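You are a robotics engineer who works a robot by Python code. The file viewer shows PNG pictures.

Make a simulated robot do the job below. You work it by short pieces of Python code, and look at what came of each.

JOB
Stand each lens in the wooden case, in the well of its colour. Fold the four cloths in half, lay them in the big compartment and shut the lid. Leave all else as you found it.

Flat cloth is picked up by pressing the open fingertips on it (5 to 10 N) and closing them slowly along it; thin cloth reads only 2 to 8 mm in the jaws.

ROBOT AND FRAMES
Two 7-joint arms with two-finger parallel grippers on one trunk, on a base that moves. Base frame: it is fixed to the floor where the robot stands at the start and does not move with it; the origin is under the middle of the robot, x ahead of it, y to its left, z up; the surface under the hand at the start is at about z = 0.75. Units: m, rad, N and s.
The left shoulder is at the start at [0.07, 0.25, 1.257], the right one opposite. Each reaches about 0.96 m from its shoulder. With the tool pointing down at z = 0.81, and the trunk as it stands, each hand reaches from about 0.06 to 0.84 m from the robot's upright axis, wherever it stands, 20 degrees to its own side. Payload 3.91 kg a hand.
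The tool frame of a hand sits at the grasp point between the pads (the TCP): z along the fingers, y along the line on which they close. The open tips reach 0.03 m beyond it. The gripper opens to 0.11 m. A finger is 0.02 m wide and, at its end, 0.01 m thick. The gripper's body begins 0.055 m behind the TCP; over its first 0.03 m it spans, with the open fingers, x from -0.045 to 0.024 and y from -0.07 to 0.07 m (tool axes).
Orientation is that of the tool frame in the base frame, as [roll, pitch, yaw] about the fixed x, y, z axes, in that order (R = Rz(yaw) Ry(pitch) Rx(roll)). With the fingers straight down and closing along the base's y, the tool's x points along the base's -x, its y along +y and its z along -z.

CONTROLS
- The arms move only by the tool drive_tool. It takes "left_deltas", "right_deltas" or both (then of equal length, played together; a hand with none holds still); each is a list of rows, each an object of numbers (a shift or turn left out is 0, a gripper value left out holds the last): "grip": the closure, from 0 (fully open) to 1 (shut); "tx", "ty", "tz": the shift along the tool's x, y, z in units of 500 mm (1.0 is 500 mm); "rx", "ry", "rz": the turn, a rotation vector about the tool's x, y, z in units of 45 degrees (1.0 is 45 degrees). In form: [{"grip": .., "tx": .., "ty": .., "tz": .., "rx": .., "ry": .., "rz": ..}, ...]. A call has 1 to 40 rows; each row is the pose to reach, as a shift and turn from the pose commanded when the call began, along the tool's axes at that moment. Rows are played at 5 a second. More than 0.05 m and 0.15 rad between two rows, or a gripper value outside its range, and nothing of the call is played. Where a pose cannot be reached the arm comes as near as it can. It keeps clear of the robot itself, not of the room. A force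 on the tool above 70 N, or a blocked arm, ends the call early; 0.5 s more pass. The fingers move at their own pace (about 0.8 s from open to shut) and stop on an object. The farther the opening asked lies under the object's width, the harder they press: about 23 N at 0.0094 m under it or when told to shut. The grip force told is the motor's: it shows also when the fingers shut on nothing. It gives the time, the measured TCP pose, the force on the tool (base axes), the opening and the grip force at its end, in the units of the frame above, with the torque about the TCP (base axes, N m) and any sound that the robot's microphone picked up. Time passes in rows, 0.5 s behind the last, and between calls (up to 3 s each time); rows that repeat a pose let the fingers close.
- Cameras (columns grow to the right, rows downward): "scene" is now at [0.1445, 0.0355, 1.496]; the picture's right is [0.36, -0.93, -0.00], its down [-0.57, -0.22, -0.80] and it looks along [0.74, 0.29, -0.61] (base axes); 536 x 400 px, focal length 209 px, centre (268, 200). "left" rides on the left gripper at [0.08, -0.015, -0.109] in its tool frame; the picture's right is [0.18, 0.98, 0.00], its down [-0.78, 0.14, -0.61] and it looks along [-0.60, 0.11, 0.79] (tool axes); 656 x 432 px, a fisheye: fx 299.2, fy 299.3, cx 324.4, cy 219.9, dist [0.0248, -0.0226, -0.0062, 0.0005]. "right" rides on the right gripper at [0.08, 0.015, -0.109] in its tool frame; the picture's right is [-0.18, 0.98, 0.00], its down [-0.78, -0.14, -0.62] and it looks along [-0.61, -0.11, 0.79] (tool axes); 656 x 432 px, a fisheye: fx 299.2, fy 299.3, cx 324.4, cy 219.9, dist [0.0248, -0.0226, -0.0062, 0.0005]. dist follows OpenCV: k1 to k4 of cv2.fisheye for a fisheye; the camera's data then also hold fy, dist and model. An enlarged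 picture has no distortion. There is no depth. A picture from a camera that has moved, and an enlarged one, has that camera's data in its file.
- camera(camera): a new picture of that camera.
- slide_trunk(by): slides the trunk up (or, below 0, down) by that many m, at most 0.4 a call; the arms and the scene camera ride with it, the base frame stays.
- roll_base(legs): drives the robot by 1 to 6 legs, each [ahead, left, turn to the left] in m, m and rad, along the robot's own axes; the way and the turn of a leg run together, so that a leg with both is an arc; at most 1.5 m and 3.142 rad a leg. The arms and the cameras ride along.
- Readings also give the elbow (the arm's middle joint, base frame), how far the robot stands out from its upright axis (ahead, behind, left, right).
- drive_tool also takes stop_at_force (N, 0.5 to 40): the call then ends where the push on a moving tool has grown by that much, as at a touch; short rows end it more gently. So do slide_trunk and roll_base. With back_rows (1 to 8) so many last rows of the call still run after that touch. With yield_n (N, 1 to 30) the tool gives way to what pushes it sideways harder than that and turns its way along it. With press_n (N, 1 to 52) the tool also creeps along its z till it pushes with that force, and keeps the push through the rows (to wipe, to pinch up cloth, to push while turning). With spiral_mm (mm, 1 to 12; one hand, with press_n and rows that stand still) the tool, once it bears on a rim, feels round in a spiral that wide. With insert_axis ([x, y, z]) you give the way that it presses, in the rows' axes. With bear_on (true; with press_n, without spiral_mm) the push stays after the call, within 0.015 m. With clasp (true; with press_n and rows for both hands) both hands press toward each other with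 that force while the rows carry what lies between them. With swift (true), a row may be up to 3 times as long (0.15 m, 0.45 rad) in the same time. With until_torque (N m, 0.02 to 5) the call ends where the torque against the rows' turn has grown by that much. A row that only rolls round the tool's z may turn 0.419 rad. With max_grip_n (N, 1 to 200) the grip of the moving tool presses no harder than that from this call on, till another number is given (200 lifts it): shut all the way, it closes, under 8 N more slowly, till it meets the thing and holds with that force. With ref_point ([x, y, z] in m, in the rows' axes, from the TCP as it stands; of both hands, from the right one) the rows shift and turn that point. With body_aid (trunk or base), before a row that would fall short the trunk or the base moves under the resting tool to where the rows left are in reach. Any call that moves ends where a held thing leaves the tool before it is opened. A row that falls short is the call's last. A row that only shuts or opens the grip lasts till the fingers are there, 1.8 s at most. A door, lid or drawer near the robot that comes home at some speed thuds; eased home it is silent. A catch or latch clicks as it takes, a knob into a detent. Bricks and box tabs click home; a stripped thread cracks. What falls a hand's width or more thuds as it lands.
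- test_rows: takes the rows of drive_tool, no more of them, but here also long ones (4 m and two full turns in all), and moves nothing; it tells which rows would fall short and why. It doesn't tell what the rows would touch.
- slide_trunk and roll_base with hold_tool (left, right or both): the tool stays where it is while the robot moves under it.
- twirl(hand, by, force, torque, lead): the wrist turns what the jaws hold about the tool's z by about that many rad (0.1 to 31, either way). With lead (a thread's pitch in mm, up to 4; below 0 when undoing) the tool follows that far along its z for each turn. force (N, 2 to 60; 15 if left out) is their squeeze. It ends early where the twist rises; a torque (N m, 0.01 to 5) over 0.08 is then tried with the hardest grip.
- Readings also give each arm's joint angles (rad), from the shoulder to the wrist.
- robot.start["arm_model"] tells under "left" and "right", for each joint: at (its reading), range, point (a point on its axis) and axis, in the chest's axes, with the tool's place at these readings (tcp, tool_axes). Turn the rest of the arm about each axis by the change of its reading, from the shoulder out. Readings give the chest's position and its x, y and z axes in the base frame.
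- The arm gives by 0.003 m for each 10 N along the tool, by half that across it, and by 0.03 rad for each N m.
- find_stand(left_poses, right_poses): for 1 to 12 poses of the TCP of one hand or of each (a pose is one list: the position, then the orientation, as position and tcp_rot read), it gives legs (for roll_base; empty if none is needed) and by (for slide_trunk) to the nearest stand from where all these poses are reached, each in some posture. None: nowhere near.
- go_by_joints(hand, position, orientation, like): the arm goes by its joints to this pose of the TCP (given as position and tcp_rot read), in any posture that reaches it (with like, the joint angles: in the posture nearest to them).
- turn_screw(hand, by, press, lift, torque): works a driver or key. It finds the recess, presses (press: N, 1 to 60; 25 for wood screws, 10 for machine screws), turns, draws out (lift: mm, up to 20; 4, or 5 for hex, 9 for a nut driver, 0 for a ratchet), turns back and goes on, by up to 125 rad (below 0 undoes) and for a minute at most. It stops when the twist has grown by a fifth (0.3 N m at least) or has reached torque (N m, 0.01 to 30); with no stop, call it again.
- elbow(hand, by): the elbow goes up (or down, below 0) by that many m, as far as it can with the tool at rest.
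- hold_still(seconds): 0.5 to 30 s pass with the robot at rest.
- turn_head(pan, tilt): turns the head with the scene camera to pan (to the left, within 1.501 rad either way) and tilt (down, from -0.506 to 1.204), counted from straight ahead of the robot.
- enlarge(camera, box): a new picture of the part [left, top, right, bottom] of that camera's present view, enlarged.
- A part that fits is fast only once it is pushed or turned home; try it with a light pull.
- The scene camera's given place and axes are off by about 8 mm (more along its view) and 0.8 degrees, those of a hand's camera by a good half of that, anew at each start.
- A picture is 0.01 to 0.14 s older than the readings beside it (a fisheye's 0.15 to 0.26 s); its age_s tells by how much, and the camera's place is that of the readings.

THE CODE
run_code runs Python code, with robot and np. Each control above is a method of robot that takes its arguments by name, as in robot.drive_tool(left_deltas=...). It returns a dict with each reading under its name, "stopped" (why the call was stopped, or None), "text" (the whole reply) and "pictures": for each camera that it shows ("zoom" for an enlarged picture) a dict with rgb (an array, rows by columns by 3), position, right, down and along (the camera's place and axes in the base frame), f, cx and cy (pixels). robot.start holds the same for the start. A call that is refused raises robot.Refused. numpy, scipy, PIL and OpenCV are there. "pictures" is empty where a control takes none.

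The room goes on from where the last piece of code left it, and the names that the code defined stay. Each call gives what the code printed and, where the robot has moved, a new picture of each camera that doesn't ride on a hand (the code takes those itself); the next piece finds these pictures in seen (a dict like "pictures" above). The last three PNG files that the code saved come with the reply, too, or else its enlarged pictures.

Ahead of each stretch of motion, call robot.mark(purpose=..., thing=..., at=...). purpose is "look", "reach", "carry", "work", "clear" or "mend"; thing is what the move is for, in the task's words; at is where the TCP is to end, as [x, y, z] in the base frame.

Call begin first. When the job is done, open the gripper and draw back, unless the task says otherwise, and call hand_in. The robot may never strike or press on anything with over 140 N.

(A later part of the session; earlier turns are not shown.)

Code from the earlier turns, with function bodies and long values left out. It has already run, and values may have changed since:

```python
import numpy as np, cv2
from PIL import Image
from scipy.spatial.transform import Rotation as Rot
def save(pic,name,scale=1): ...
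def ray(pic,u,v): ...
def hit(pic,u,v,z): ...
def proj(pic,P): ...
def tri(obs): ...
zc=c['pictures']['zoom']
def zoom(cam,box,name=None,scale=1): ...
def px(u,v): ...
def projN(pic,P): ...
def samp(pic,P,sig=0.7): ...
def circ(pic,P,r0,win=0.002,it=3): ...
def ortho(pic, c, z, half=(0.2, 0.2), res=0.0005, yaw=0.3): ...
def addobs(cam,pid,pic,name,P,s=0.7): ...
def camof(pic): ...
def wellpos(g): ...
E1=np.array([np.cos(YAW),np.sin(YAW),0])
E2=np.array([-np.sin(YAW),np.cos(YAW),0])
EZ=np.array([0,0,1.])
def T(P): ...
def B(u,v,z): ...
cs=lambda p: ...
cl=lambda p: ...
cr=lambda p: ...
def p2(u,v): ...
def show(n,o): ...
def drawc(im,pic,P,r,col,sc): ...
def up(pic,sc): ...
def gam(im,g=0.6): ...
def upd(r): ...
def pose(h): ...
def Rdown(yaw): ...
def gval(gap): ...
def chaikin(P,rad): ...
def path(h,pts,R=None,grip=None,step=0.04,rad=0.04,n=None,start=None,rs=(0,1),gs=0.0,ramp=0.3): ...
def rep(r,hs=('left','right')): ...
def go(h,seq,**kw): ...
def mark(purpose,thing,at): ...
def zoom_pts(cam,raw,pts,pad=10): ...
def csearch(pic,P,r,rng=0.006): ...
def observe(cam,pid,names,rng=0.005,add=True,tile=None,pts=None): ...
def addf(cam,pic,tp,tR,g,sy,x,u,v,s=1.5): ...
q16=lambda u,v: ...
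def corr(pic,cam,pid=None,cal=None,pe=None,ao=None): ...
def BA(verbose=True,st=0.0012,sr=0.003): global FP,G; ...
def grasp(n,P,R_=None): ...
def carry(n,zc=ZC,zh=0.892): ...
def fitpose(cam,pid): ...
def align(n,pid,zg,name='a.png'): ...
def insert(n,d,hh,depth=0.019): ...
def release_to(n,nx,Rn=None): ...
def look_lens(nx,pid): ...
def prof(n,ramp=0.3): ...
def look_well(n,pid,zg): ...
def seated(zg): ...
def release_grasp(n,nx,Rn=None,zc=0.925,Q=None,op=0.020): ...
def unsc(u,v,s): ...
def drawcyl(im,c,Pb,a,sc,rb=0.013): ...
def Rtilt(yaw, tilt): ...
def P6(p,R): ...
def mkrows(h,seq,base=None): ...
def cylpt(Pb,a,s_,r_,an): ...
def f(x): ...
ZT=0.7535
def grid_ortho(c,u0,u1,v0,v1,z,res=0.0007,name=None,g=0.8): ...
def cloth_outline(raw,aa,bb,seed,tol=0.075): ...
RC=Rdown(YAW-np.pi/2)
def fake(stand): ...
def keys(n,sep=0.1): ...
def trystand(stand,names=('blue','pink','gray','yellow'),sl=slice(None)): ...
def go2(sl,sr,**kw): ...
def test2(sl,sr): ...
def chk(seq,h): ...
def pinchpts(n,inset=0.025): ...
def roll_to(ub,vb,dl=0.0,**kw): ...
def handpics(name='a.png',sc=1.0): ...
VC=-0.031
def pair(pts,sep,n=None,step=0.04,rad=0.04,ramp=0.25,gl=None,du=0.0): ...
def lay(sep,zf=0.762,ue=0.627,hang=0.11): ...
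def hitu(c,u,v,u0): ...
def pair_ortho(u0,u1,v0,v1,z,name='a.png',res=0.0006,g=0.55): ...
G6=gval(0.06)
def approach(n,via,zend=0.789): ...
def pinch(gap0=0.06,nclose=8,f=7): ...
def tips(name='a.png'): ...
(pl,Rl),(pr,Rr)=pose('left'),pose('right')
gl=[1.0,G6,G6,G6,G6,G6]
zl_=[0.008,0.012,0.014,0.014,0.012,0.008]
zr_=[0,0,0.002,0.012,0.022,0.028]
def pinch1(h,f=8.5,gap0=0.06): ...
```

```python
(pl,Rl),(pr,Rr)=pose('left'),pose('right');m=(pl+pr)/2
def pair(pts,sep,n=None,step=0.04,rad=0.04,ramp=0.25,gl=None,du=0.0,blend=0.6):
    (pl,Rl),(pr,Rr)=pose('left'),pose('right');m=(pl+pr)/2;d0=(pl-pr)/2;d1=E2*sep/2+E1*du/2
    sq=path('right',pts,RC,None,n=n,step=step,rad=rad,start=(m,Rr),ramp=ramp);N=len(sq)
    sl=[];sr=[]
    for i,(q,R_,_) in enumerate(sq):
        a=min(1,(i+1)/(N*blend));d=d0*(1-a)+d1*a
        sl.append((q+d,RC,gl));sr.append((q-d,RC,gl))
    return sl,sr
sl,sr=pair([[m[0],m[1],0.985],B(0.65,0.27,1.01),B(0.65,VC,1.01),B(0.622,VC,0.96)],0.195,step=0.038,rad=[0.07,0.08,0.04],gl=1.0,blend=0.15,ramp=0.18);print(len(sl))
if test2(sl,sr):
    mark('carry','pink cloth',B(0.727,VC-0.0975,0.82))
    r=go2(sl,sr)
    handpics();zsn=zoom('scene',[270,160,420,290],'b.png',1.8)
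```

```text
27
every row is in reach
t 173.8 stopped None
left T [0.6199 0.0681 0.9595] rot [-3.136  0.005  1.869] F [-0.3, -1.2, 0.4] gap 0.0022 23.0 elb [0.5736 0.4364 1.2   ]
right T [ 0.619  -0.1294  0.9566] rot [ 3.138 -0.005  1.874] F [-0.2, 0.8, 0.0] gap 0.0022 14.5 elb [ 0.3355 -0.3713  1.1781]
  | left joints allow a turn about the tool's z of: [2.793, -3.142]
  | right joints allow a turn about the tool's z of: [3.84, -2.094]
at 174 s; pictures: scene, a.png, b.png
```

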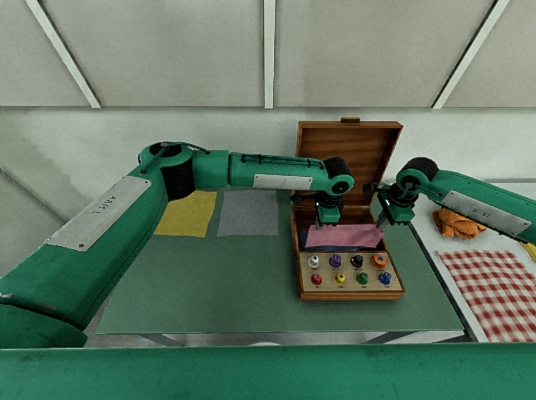

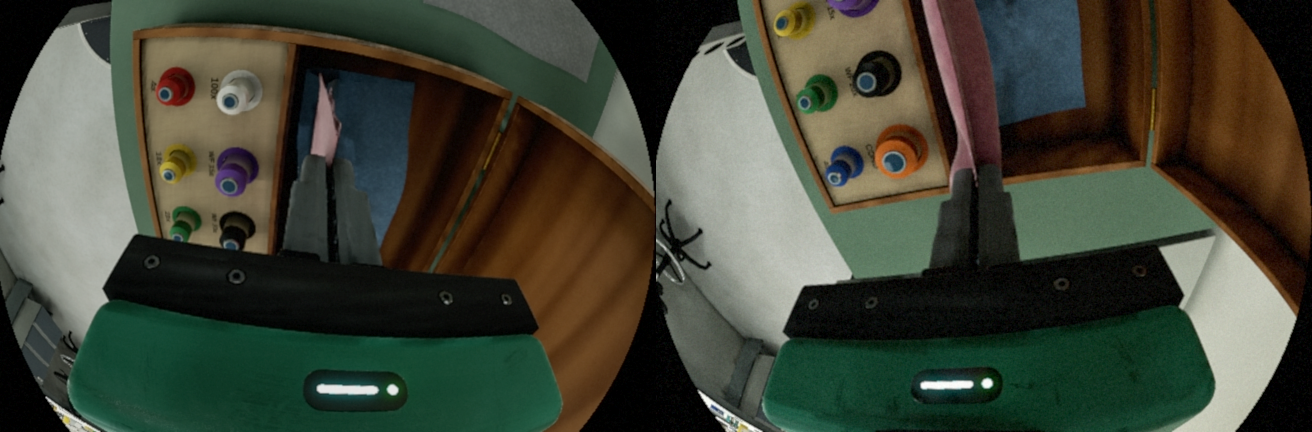

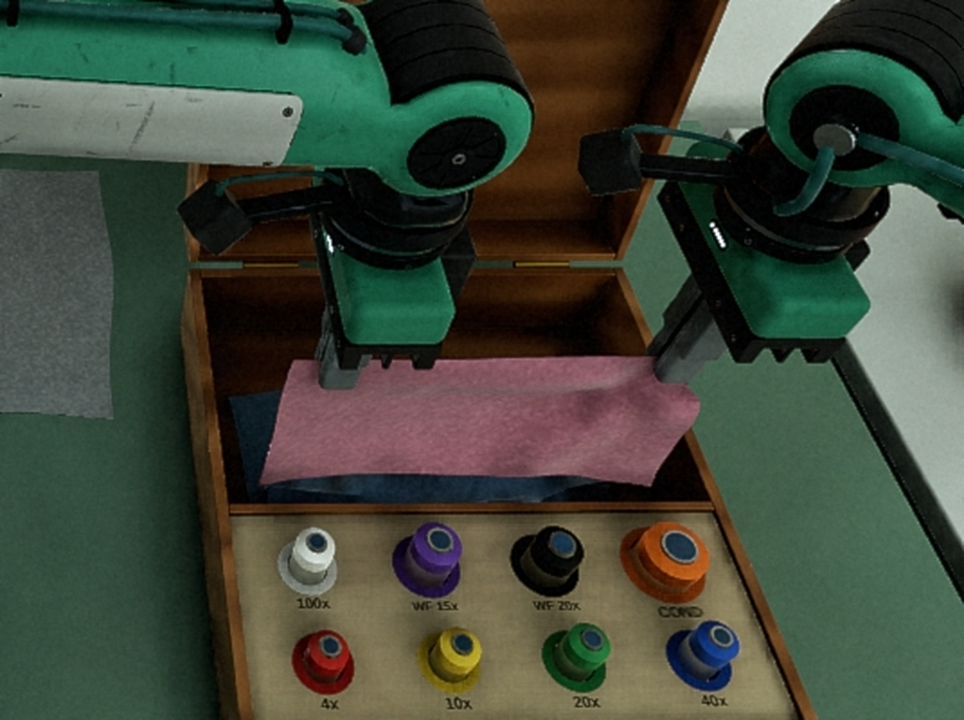

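```python
def hitplane(c,u,v,P0,nrm):
    o,d=ray(c,u,v);return o+d*((P0-o)@nrm)/(d@nrm)
al=np.radians(101.7);LD=-np.cos(al)*E1+np.sin(al)*EZ;LN=np.sin(al)*E1+np.cos(al)*EZ;H0=B(0.773,0,0.831)
c=cs(zc);a1=hitplane(c,230,307,H0,LN);a2=hitplane(c,230,290,a1,LD);print(T(a1),T(a2),(a2-a1)@LN)
def lay_back(sep,zt=0.790,ue=0.727):
    return pair([B(ue-0.108,VC,zt+0.145),B(ue-0.022,VC,zt+0.033),B(ue,VC,zt+0.03)],sep,step=0.014,rad=0.015,ramp=0.15)
sl,sr=lay_back(0.194)
if (a2-a1)@LN>0.03 and test2(sl,sr):
    r=go2(sl,sr)
    handpics();pair_ortho(0.56,0.79,-0.21,0.15,0.775,'b.png')
```

```text
[ 0.7754 -0.0319  0.8424] [ 0.8129 -0.0319  0.8346] 0.03832386562995149
every row is in reach
t 177.9 stopped None
left T [0.7276 0.0659 0.8192] rot [ 3.142 -0.002  1.879] F [-0.7, -0.4, 0.9] gap 0.0022 23.0 elb [0.5391 0.3697 1.1241]
right T [ 0.7265 -0.1283  0.8201] rot [3.14  0.    1.874] F [-0.3, -0.1, 0.0] gap 0.0022 14.5 elb [ 0.4104 -0.3024  1.1099]
  | left joints allow a turn about the tool's z of: [2.443, -3.491]
  | right joints allow a turn about the tool's z of: [4.538, -1.92]
at 178 s; pictures: scene, a.png, b.png
```

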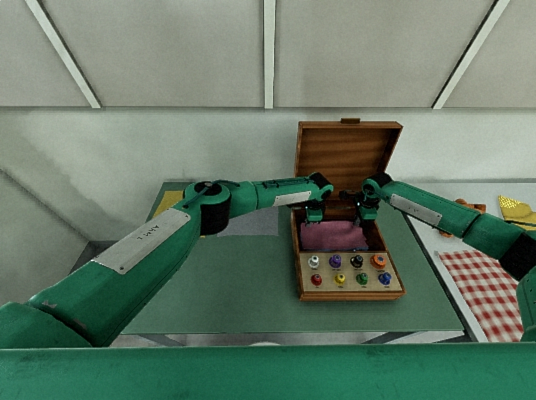

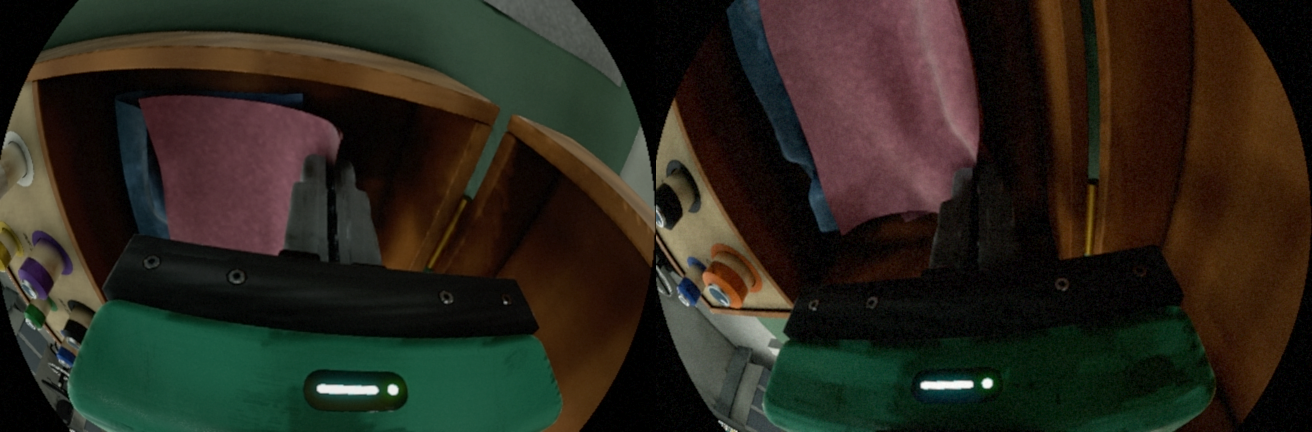

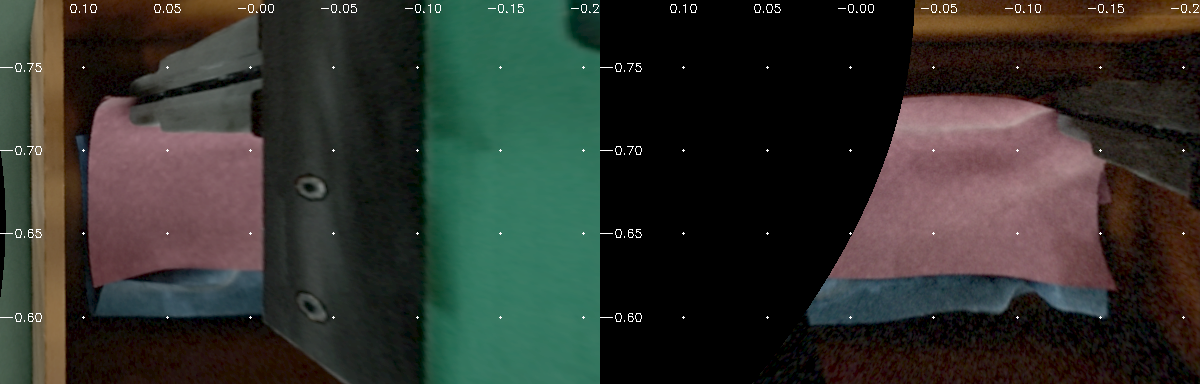

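```python
z1=zoom('left',[100,60,360,260]);z2=zoom('right',[140,120,340,270])
Image.fromarray(gam(np.hstack([z1['rgb'],z2['rgb']]).astype(np.uint8),0.5)).save('a.png')
zsn=zoom('scene',[295,205,380,260]);Image.fromarray(gam(up(zsn,2.2),0.55)).save('b.png')
```

```text
at 178 s; pictures: a.png, b.png
```

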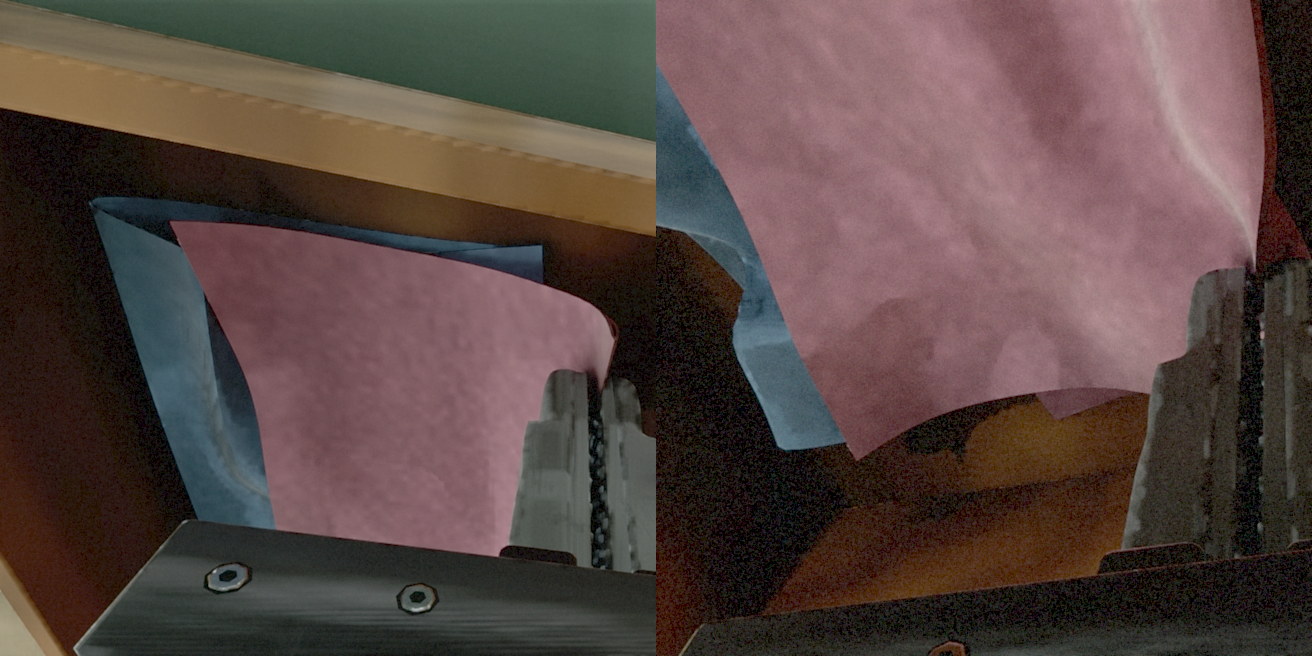

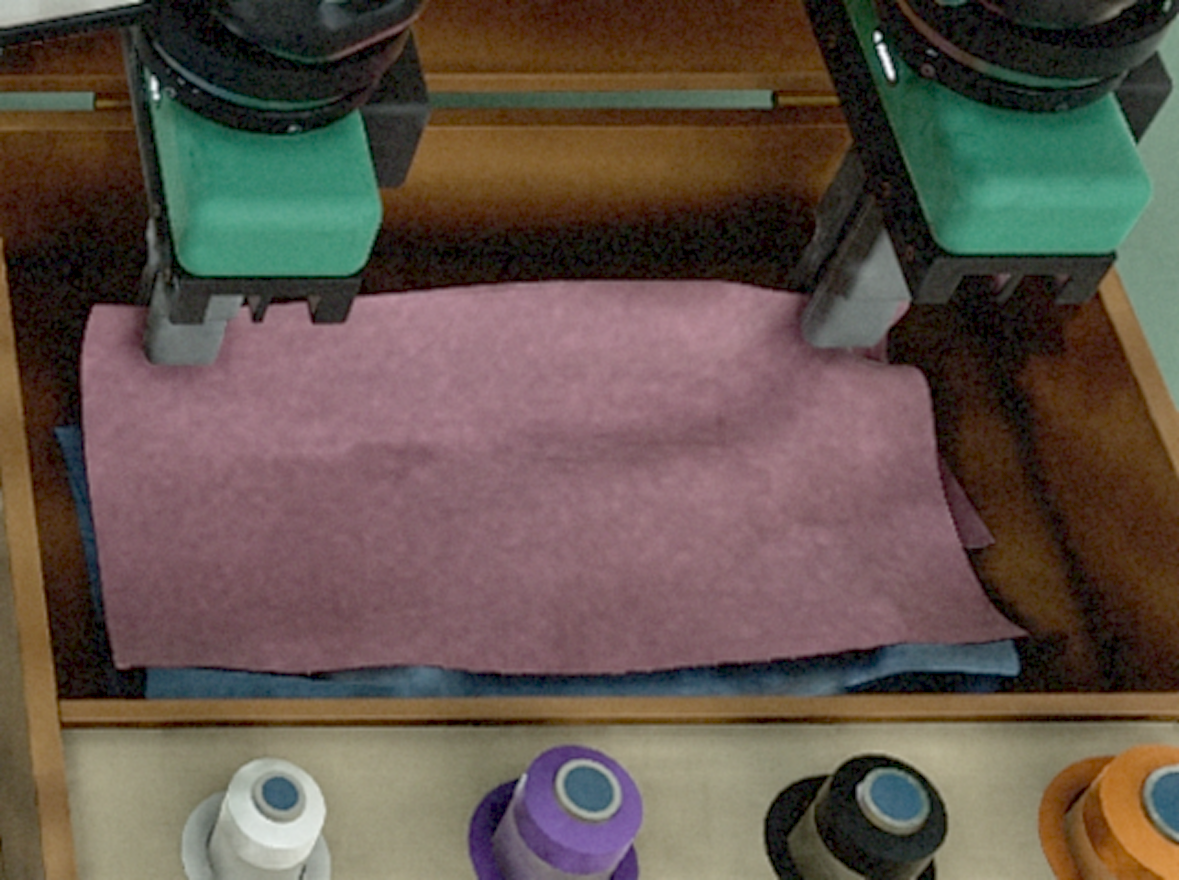

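```python
sl,sr=pair([B(0.69,VC,0.875),B(0.63,VC,0.952),B(0.604,VC,0.948)],0.195,step=0.025,rad=0.02,ramp=0.2)
mark('mend','pink cloth',B(0.731,VC-0.0975,0.82))
r=go2(sl,sr)
z1=zoom('left',[240,40,420,200]);z2=zoom('right',[230,0,420,200])
Image.fromarray(gam(np.hstack([z1['rgb'],z2['rgb']]).astype(np.uint8),0.5)).save('a.png')
zsn=zoom('scene',[295,205,400,275]);Image.fromarray(gam(up(zsn,2.2),0.6)).save('b.png')
```

```text
t 180.4 stopped None
left T [0.604  0.0671 0.948 ] rot [-3.141 -0.005  1.869] F [-0.3, -0.4, 0.3] gap 0.0022 22.6 elb [0.5723 0.4348 1.1922]
right T [ 0.6055 -0.128   0.948 ] rot [-3.136  0.002  1.874] F [0.1, 0.3, 0.0] gap 0.0022 14.9 elb [ 0.3285 -0.3733  1.176 ]
  | left joints allow a turn about the tool's z of: [2.967, -3.316]
  | right joints allow a turn about the tool's z of: [3.84, -2.094]
at 181 s; pictures: scene, a.png, b.png
```

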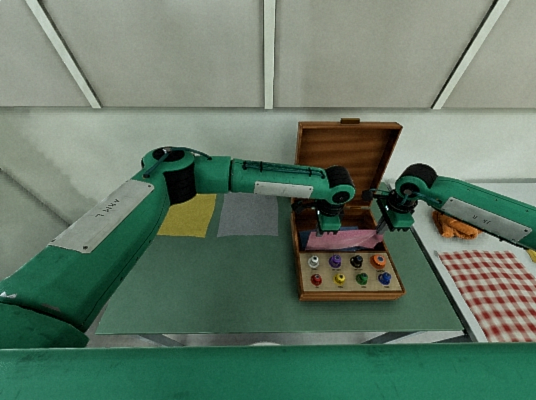

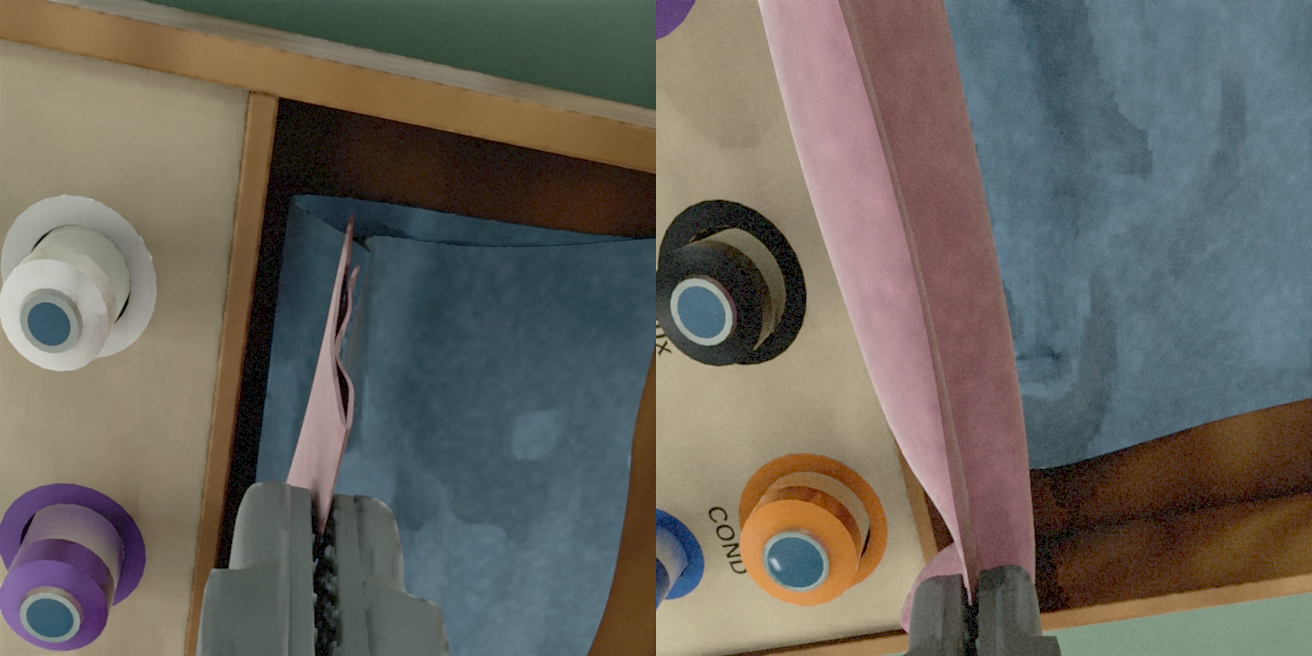

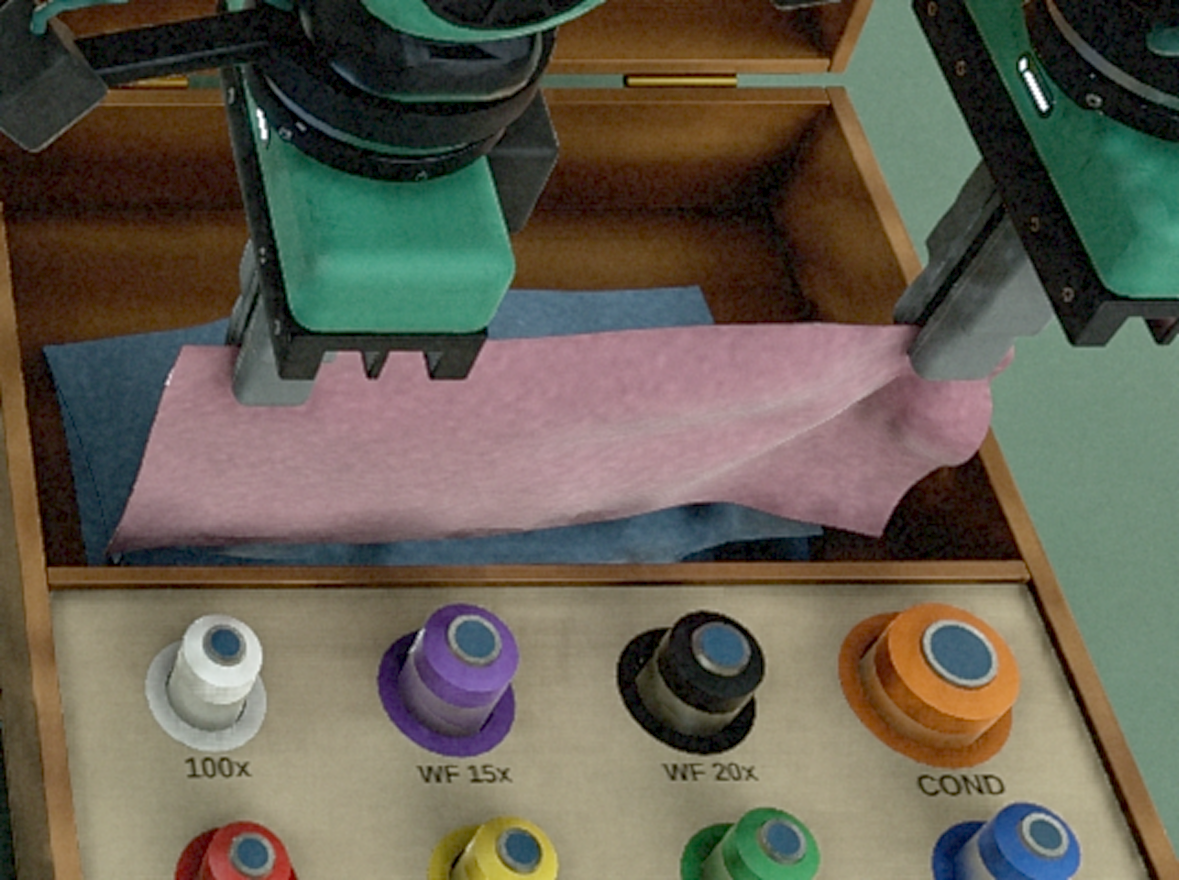

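```python
sl,sr=pair([B(0.604,VC,0.918),B(0.622,VC,0.892),B(0.705,VC,0.826),B(0.731,VC,0.82)],0.194,step=0.014,rad=0.012,ramp=0.15)
r=go2(sl,sr)
z1=zoom('left',[100,60,360,260]);z2=zoom('right',[120,100,340,270])
Image.fromarray(gam(np.hstack([z1['rgb'],z2['rgb']]).astype(np.uint8),0.5)).save('a.png')
zsn=zoom('scene',[295,205,380,260]);Image.fromarray(gam(up(zsn,2.2),0.55)).save('b.png');pair_ortho(0.56,0.79,-0.21,0.15,0.775,'c.png')
```

```text
t 185.4 stopped None
left T [0.7304 0.0659 0.8201] rot [3.138 0.005 1.88 ] F [-0.6, -0.5, 0.6] gap 0.0022 22.8 elb [0.5392 0.3698 1.123 ]
right T [ 0.731  -0.1285  0.8203] rot [ 3.14  -0.002  1.875] F [-0.1, 0.3, -0.2] gap 0.0022 14.4 elb [ 0.4137 -0.3013  1.1111]
  | left joints allow a turn about the tool's z of: [2.443, -3.491]
  | right joints allow a turn about the tool's z of: [4.538, -1.92]
at 186 s; pictures: scene, a.png, b.png, c.png
```

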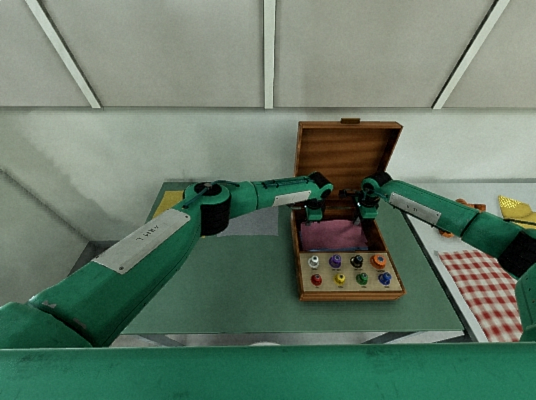

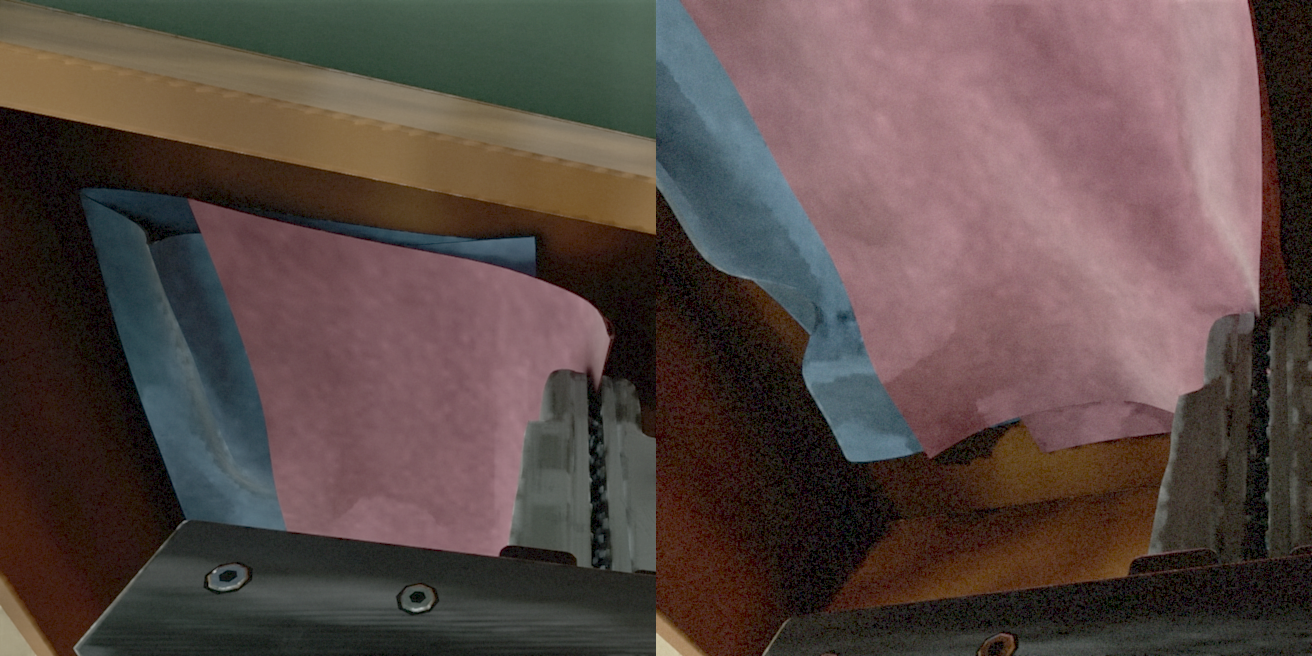

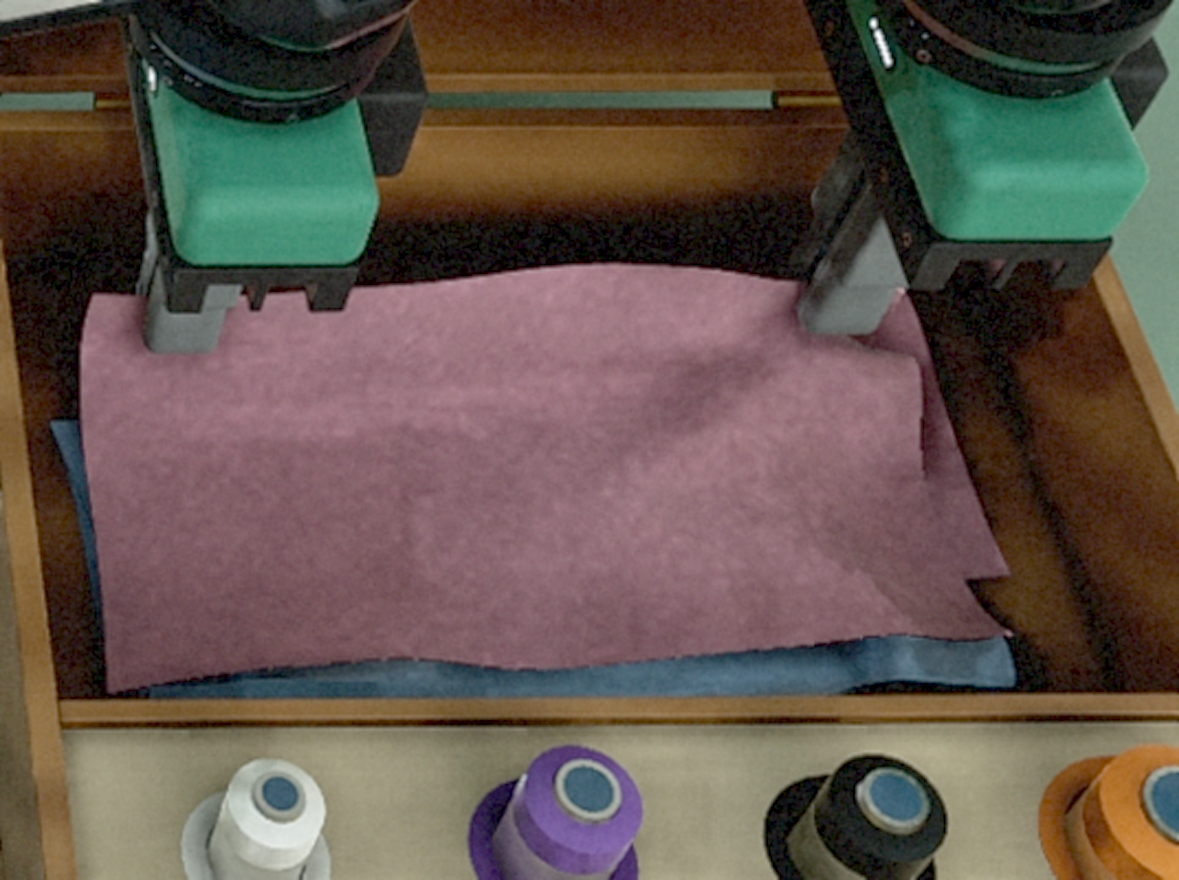

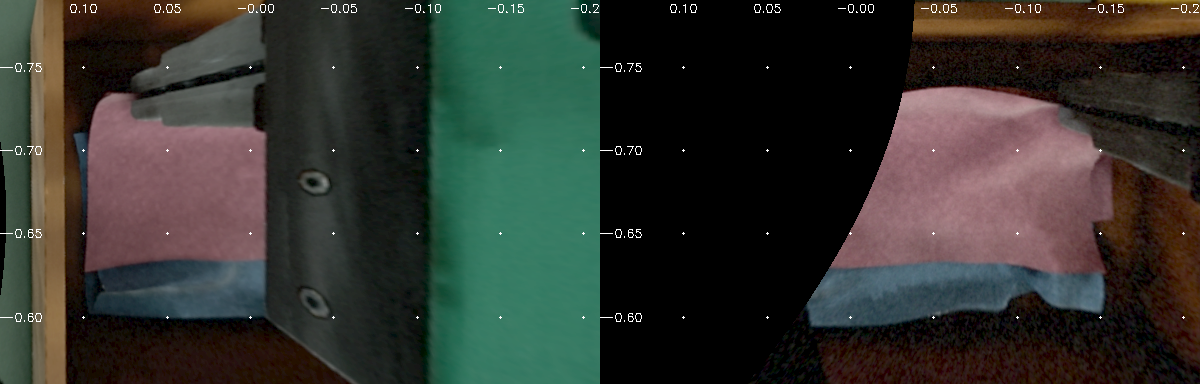

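```python
cS=corr(zsn,'scene');cR=corr(z2,'right')
A,e1=tri([(cS,*unsc(1012,633,2.2)),(cR,930-656,458)]);B_,e2=tri([(cS,*unsc(1008,574,2.2)),(cR,1047-656,452)])
print(T(A),e1,T(B_),e2,np.linalg.norm(A-B_))
```

```text
[ 0.6294 -0.1518  0.7782] [array([ 0.3, -0.1]), array([-0.2, -0.6])] [ 0.6552 -0.1645  0.7651] [array([ 1. , -0.4]), array([-0.6, -2.1])] 0.03160530247587876
at 186 s; pictures: none, as the robot has not moved
```

```python
def Rlean(a): return Rot.from_rotvec(-a*E2)*RC   # a>0: fingers point away from the robot
def tipseq(pts,sep,gs=None):
    sl=[];sr=[]
    for i,(u,z,a) in enumerate(pts):
        R_=Rlean(a);m=B(u,VC,z)-0.03*R_.apply(EZ);g=None if gs is None else gs[i]
        sl.append((m+E2*sep/2,R_,g));sr.append((m-E2*sep/2,R_,g))
    return sl,sr
print(T(Rlean(0.25).apply(EZ)))
sl,sr=tipseq([(0.734,0.790,0.06),(0.739,0.789,0.14),(0.744,0.788,0.21),(0.747,0.787,0.25)],0.194)
if test2(sl,sr):
    r=go2(sl,sr)
    z1=zoom('left',[100,60,360,260]);z2=zoom('right',[120,100,340,270])
    Image.fromarray(gam(np.hstack([z1['rgb'],z2['rgb']]).astype(np.uint8),0.5)).save('a.png')
    zsn=zoom('scene',[295,205,380,260]);Image.fromarray(gam(up(zsn,2.2),0.55)).save('b.png')
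```

```text
[ 0.2474 -0.     -0.9689]
every row is in reach
t 186.8 stopped None
left T [0.7404 0.0662 0.8165] rot [2.895 0.005 1.875] F [-0.3, -0.4, 0.3] gap 0.0022 22.8 elb [0.5471 0.3853 1.1339]
right T [ 0.74   -0.128   0.8159] rot [ 2.888 -0.003  1.869] F [-0.1, -0.1, -0.3] gap 0.0022 14.6 elb [ 0.3887 -0.3177  1.1079]
  | left joints allow a turn about the tool's z of: [2.618, -3.491]
  | right joints allow a turn about the tool's z of: [4.538, -2.269]
at 187 s; pictures: scene, a.png, b.png
```

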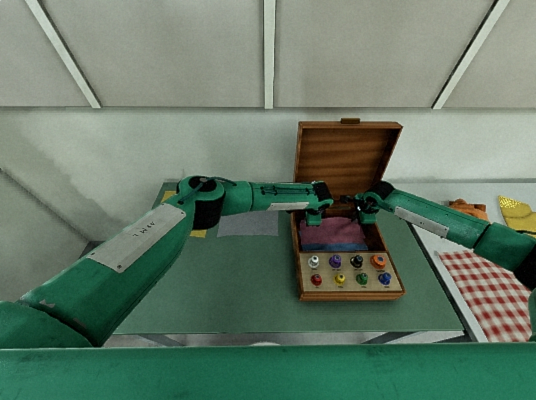

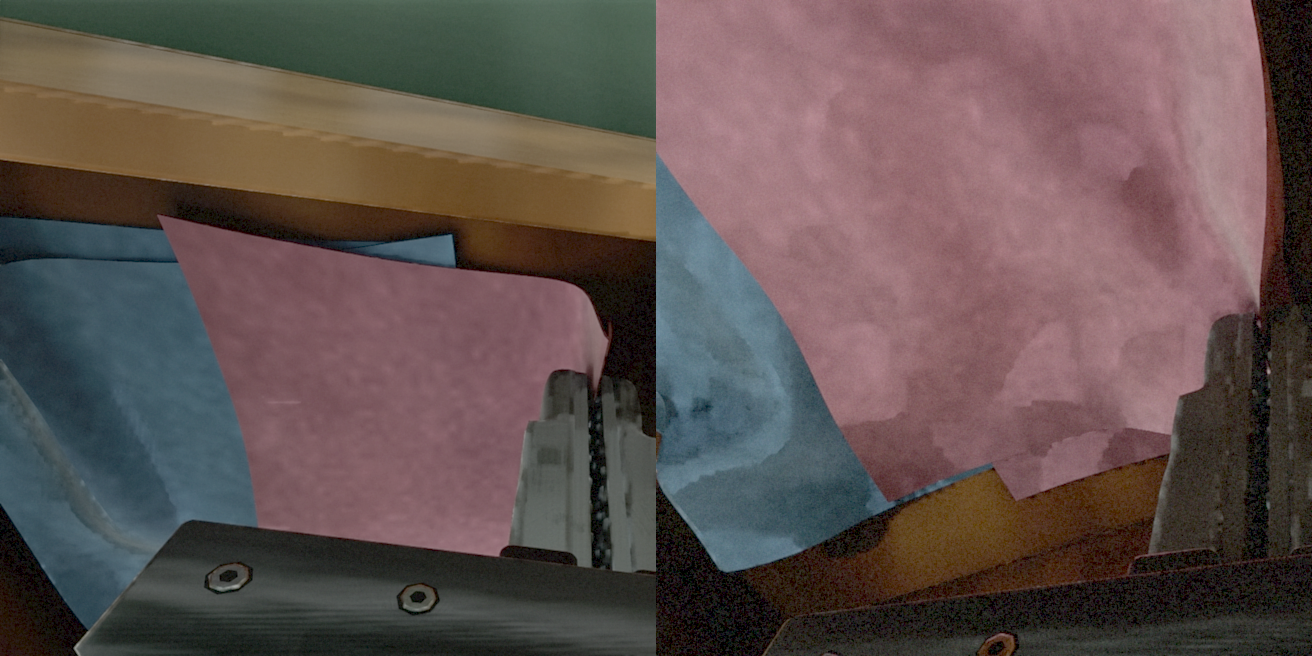

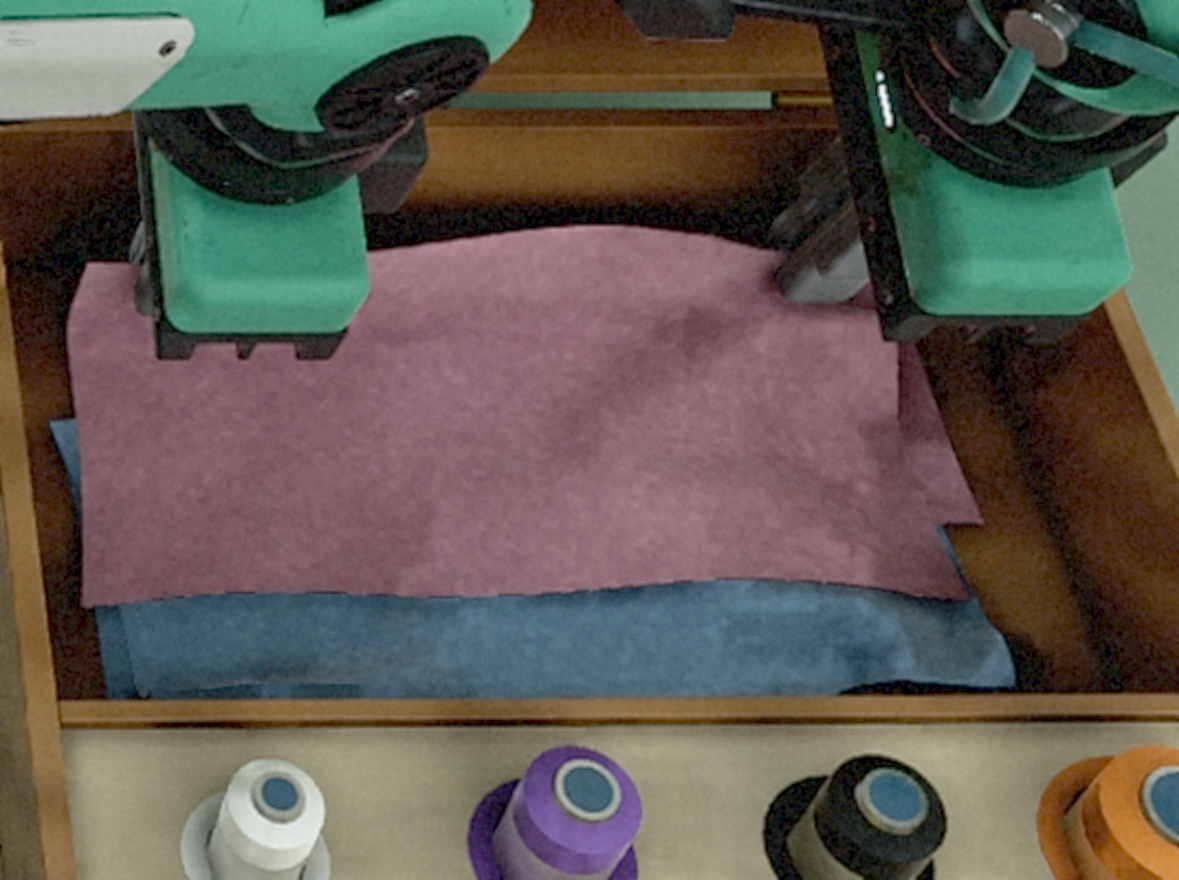

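```python
def tippath(pts,sep,step=0.015,rad=0.012,ramp=0.15,g=None):
    (pl,Rl),(pr,Rr)=pose('left'),pose('right');tz=Rr.apply(EZ);m=T((pl+pr)/2+0.03*tz);a0=np.arcsin(tz@E1)
    W_=np.array([[m[0],a0*0.03,m[2]]]+[[u,a*0.03,z] for u,z,a in pts])
    C=chaikin(W_,rad);L=np.r_[0,np.cumsum(np.linalg.norm(np.diff(C,axis=0),axis=1))];n=1
    while np.diff(np.r_[0,prof(n,ramp)]).max()*L[-1]>step: n+=1
    Q=[[np.interp(s*L[-1],L,C[:,i]) for i in range(3)] for s in prof(n,ramp)]
    return tipseq([(u,z,a/0.03) for u,a,z in Q],sep,[g]*n)
sl,sr=tippath([(0.738,0.85,0.03),(0.744,0.91,0)],0.195,step=0.022,ramp=0.25)
mark('mend','pink cloth',B(0.628,VC-0.0975,0.827))
if test2(sl,sr):
    r=go2(sl,sr)
    zsn=zoom('scene',[295,180,400,255]);Image.fromarray(gam(up(zsn,2),0.6)).save('b.png');handpics()
```

```text
every row is in reach
t 188.9 stopped None
left T [0.7436 0.0649 0.9397] rot [ 3.142 -0.007  1.869] F [-0.4, -0.3, 0.1] gap 0.0022 22.9 elb [0.5623 0.3866 1.19  ]
right T [ 0.744  -0.1281  0.9409] rot [-3.14   0.005  1.88 ] F [0.0, -0.1, -0.2] gap 0.0022 14.3 elb [ 0.4216 -0.3133  1.155 ]
  | left joints allow a turn about the tool's z of: [2.443, -3.491]
  | right joints allow a turn about the tool's z of: [4.014, -1.92]
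at 190 s; pictures: scene, b.png, a.png
```

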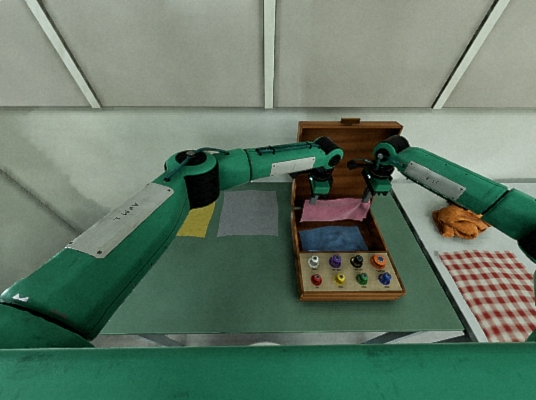

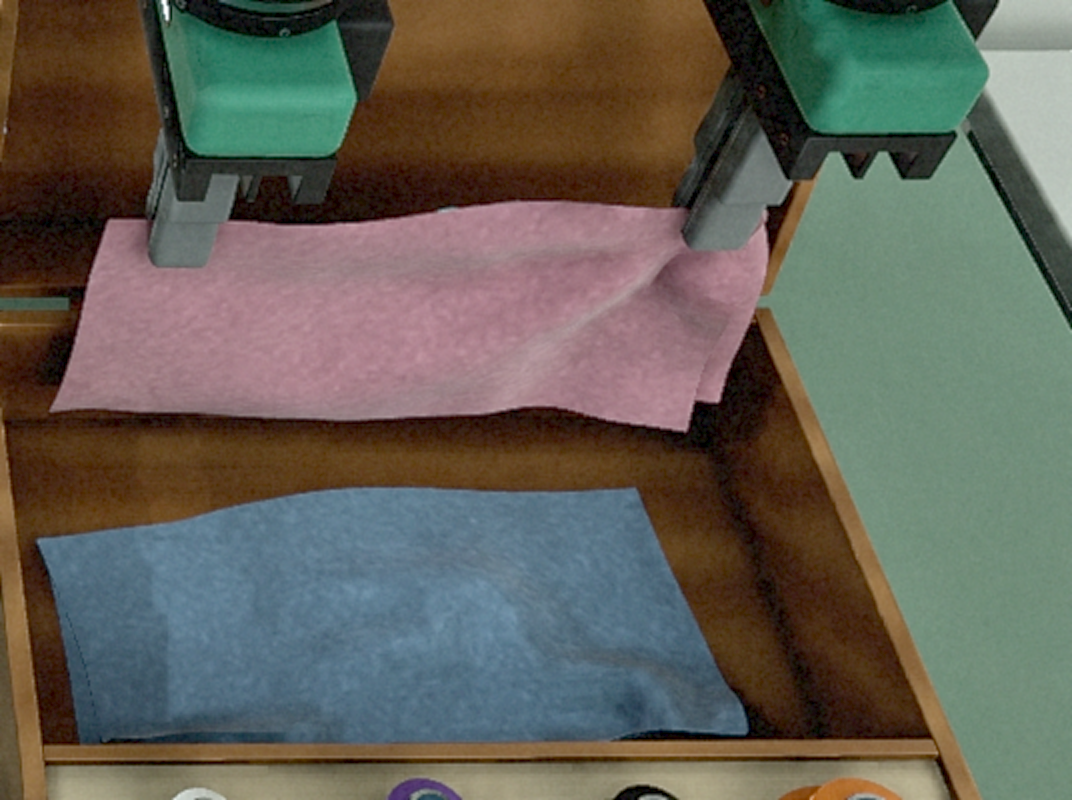

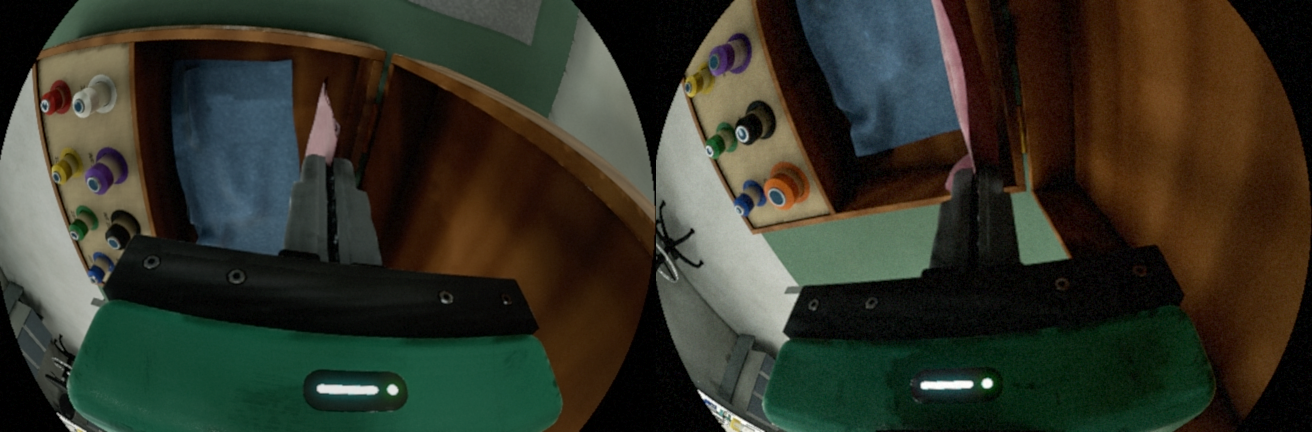

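```python
sl,sr=tippath([(0.744,0.885,0),(0.727,0.862,0),(0.655,0.800,0),(0.630,0.795,0)],0.194)
r=go2(sl,sr)
z1=zoom('left',[280,60,540,260]);z2=zoom('right',[290,60,540,260])
Image.fromarray(gam(np.hstack([z1['rgb'],z2['rgb']]).astype(np.uint8),0.5)).save('a.png')
zsn=zoom('scene',[295,205,380,260]);Image.fromarray(gam(up(zsn,2.2),0.55)).save('b.png');pair_ortho(0.56,0.79,-0.21,0.15,0.768,'c.png')
```

```text
t 193.8 stopped None
left T [0.63   0.0659 0.825 ] rot [ 3.14  -0.003  1.88 ] F [-0.3, -0.3, 0.9] gap 0.0022 23.0 elb [0.5531 0.4134 1.129 ]
right T [ 0.63   -0.1278  0.8242] rot [-3.138 -0.005  1.871] F [0.3, 0.1, -0.2] gap 0.0022 14.3 elb [ 0.3517 -0.3492  1.129 ]
  | left joints allow a turn about the tool's z of: [2.793, -3.491]
  | right joints allow a turn about the tool's z of: [4.538, -2.094]
at 194 s; pictures: scene, a.png, b.png, c.png
```

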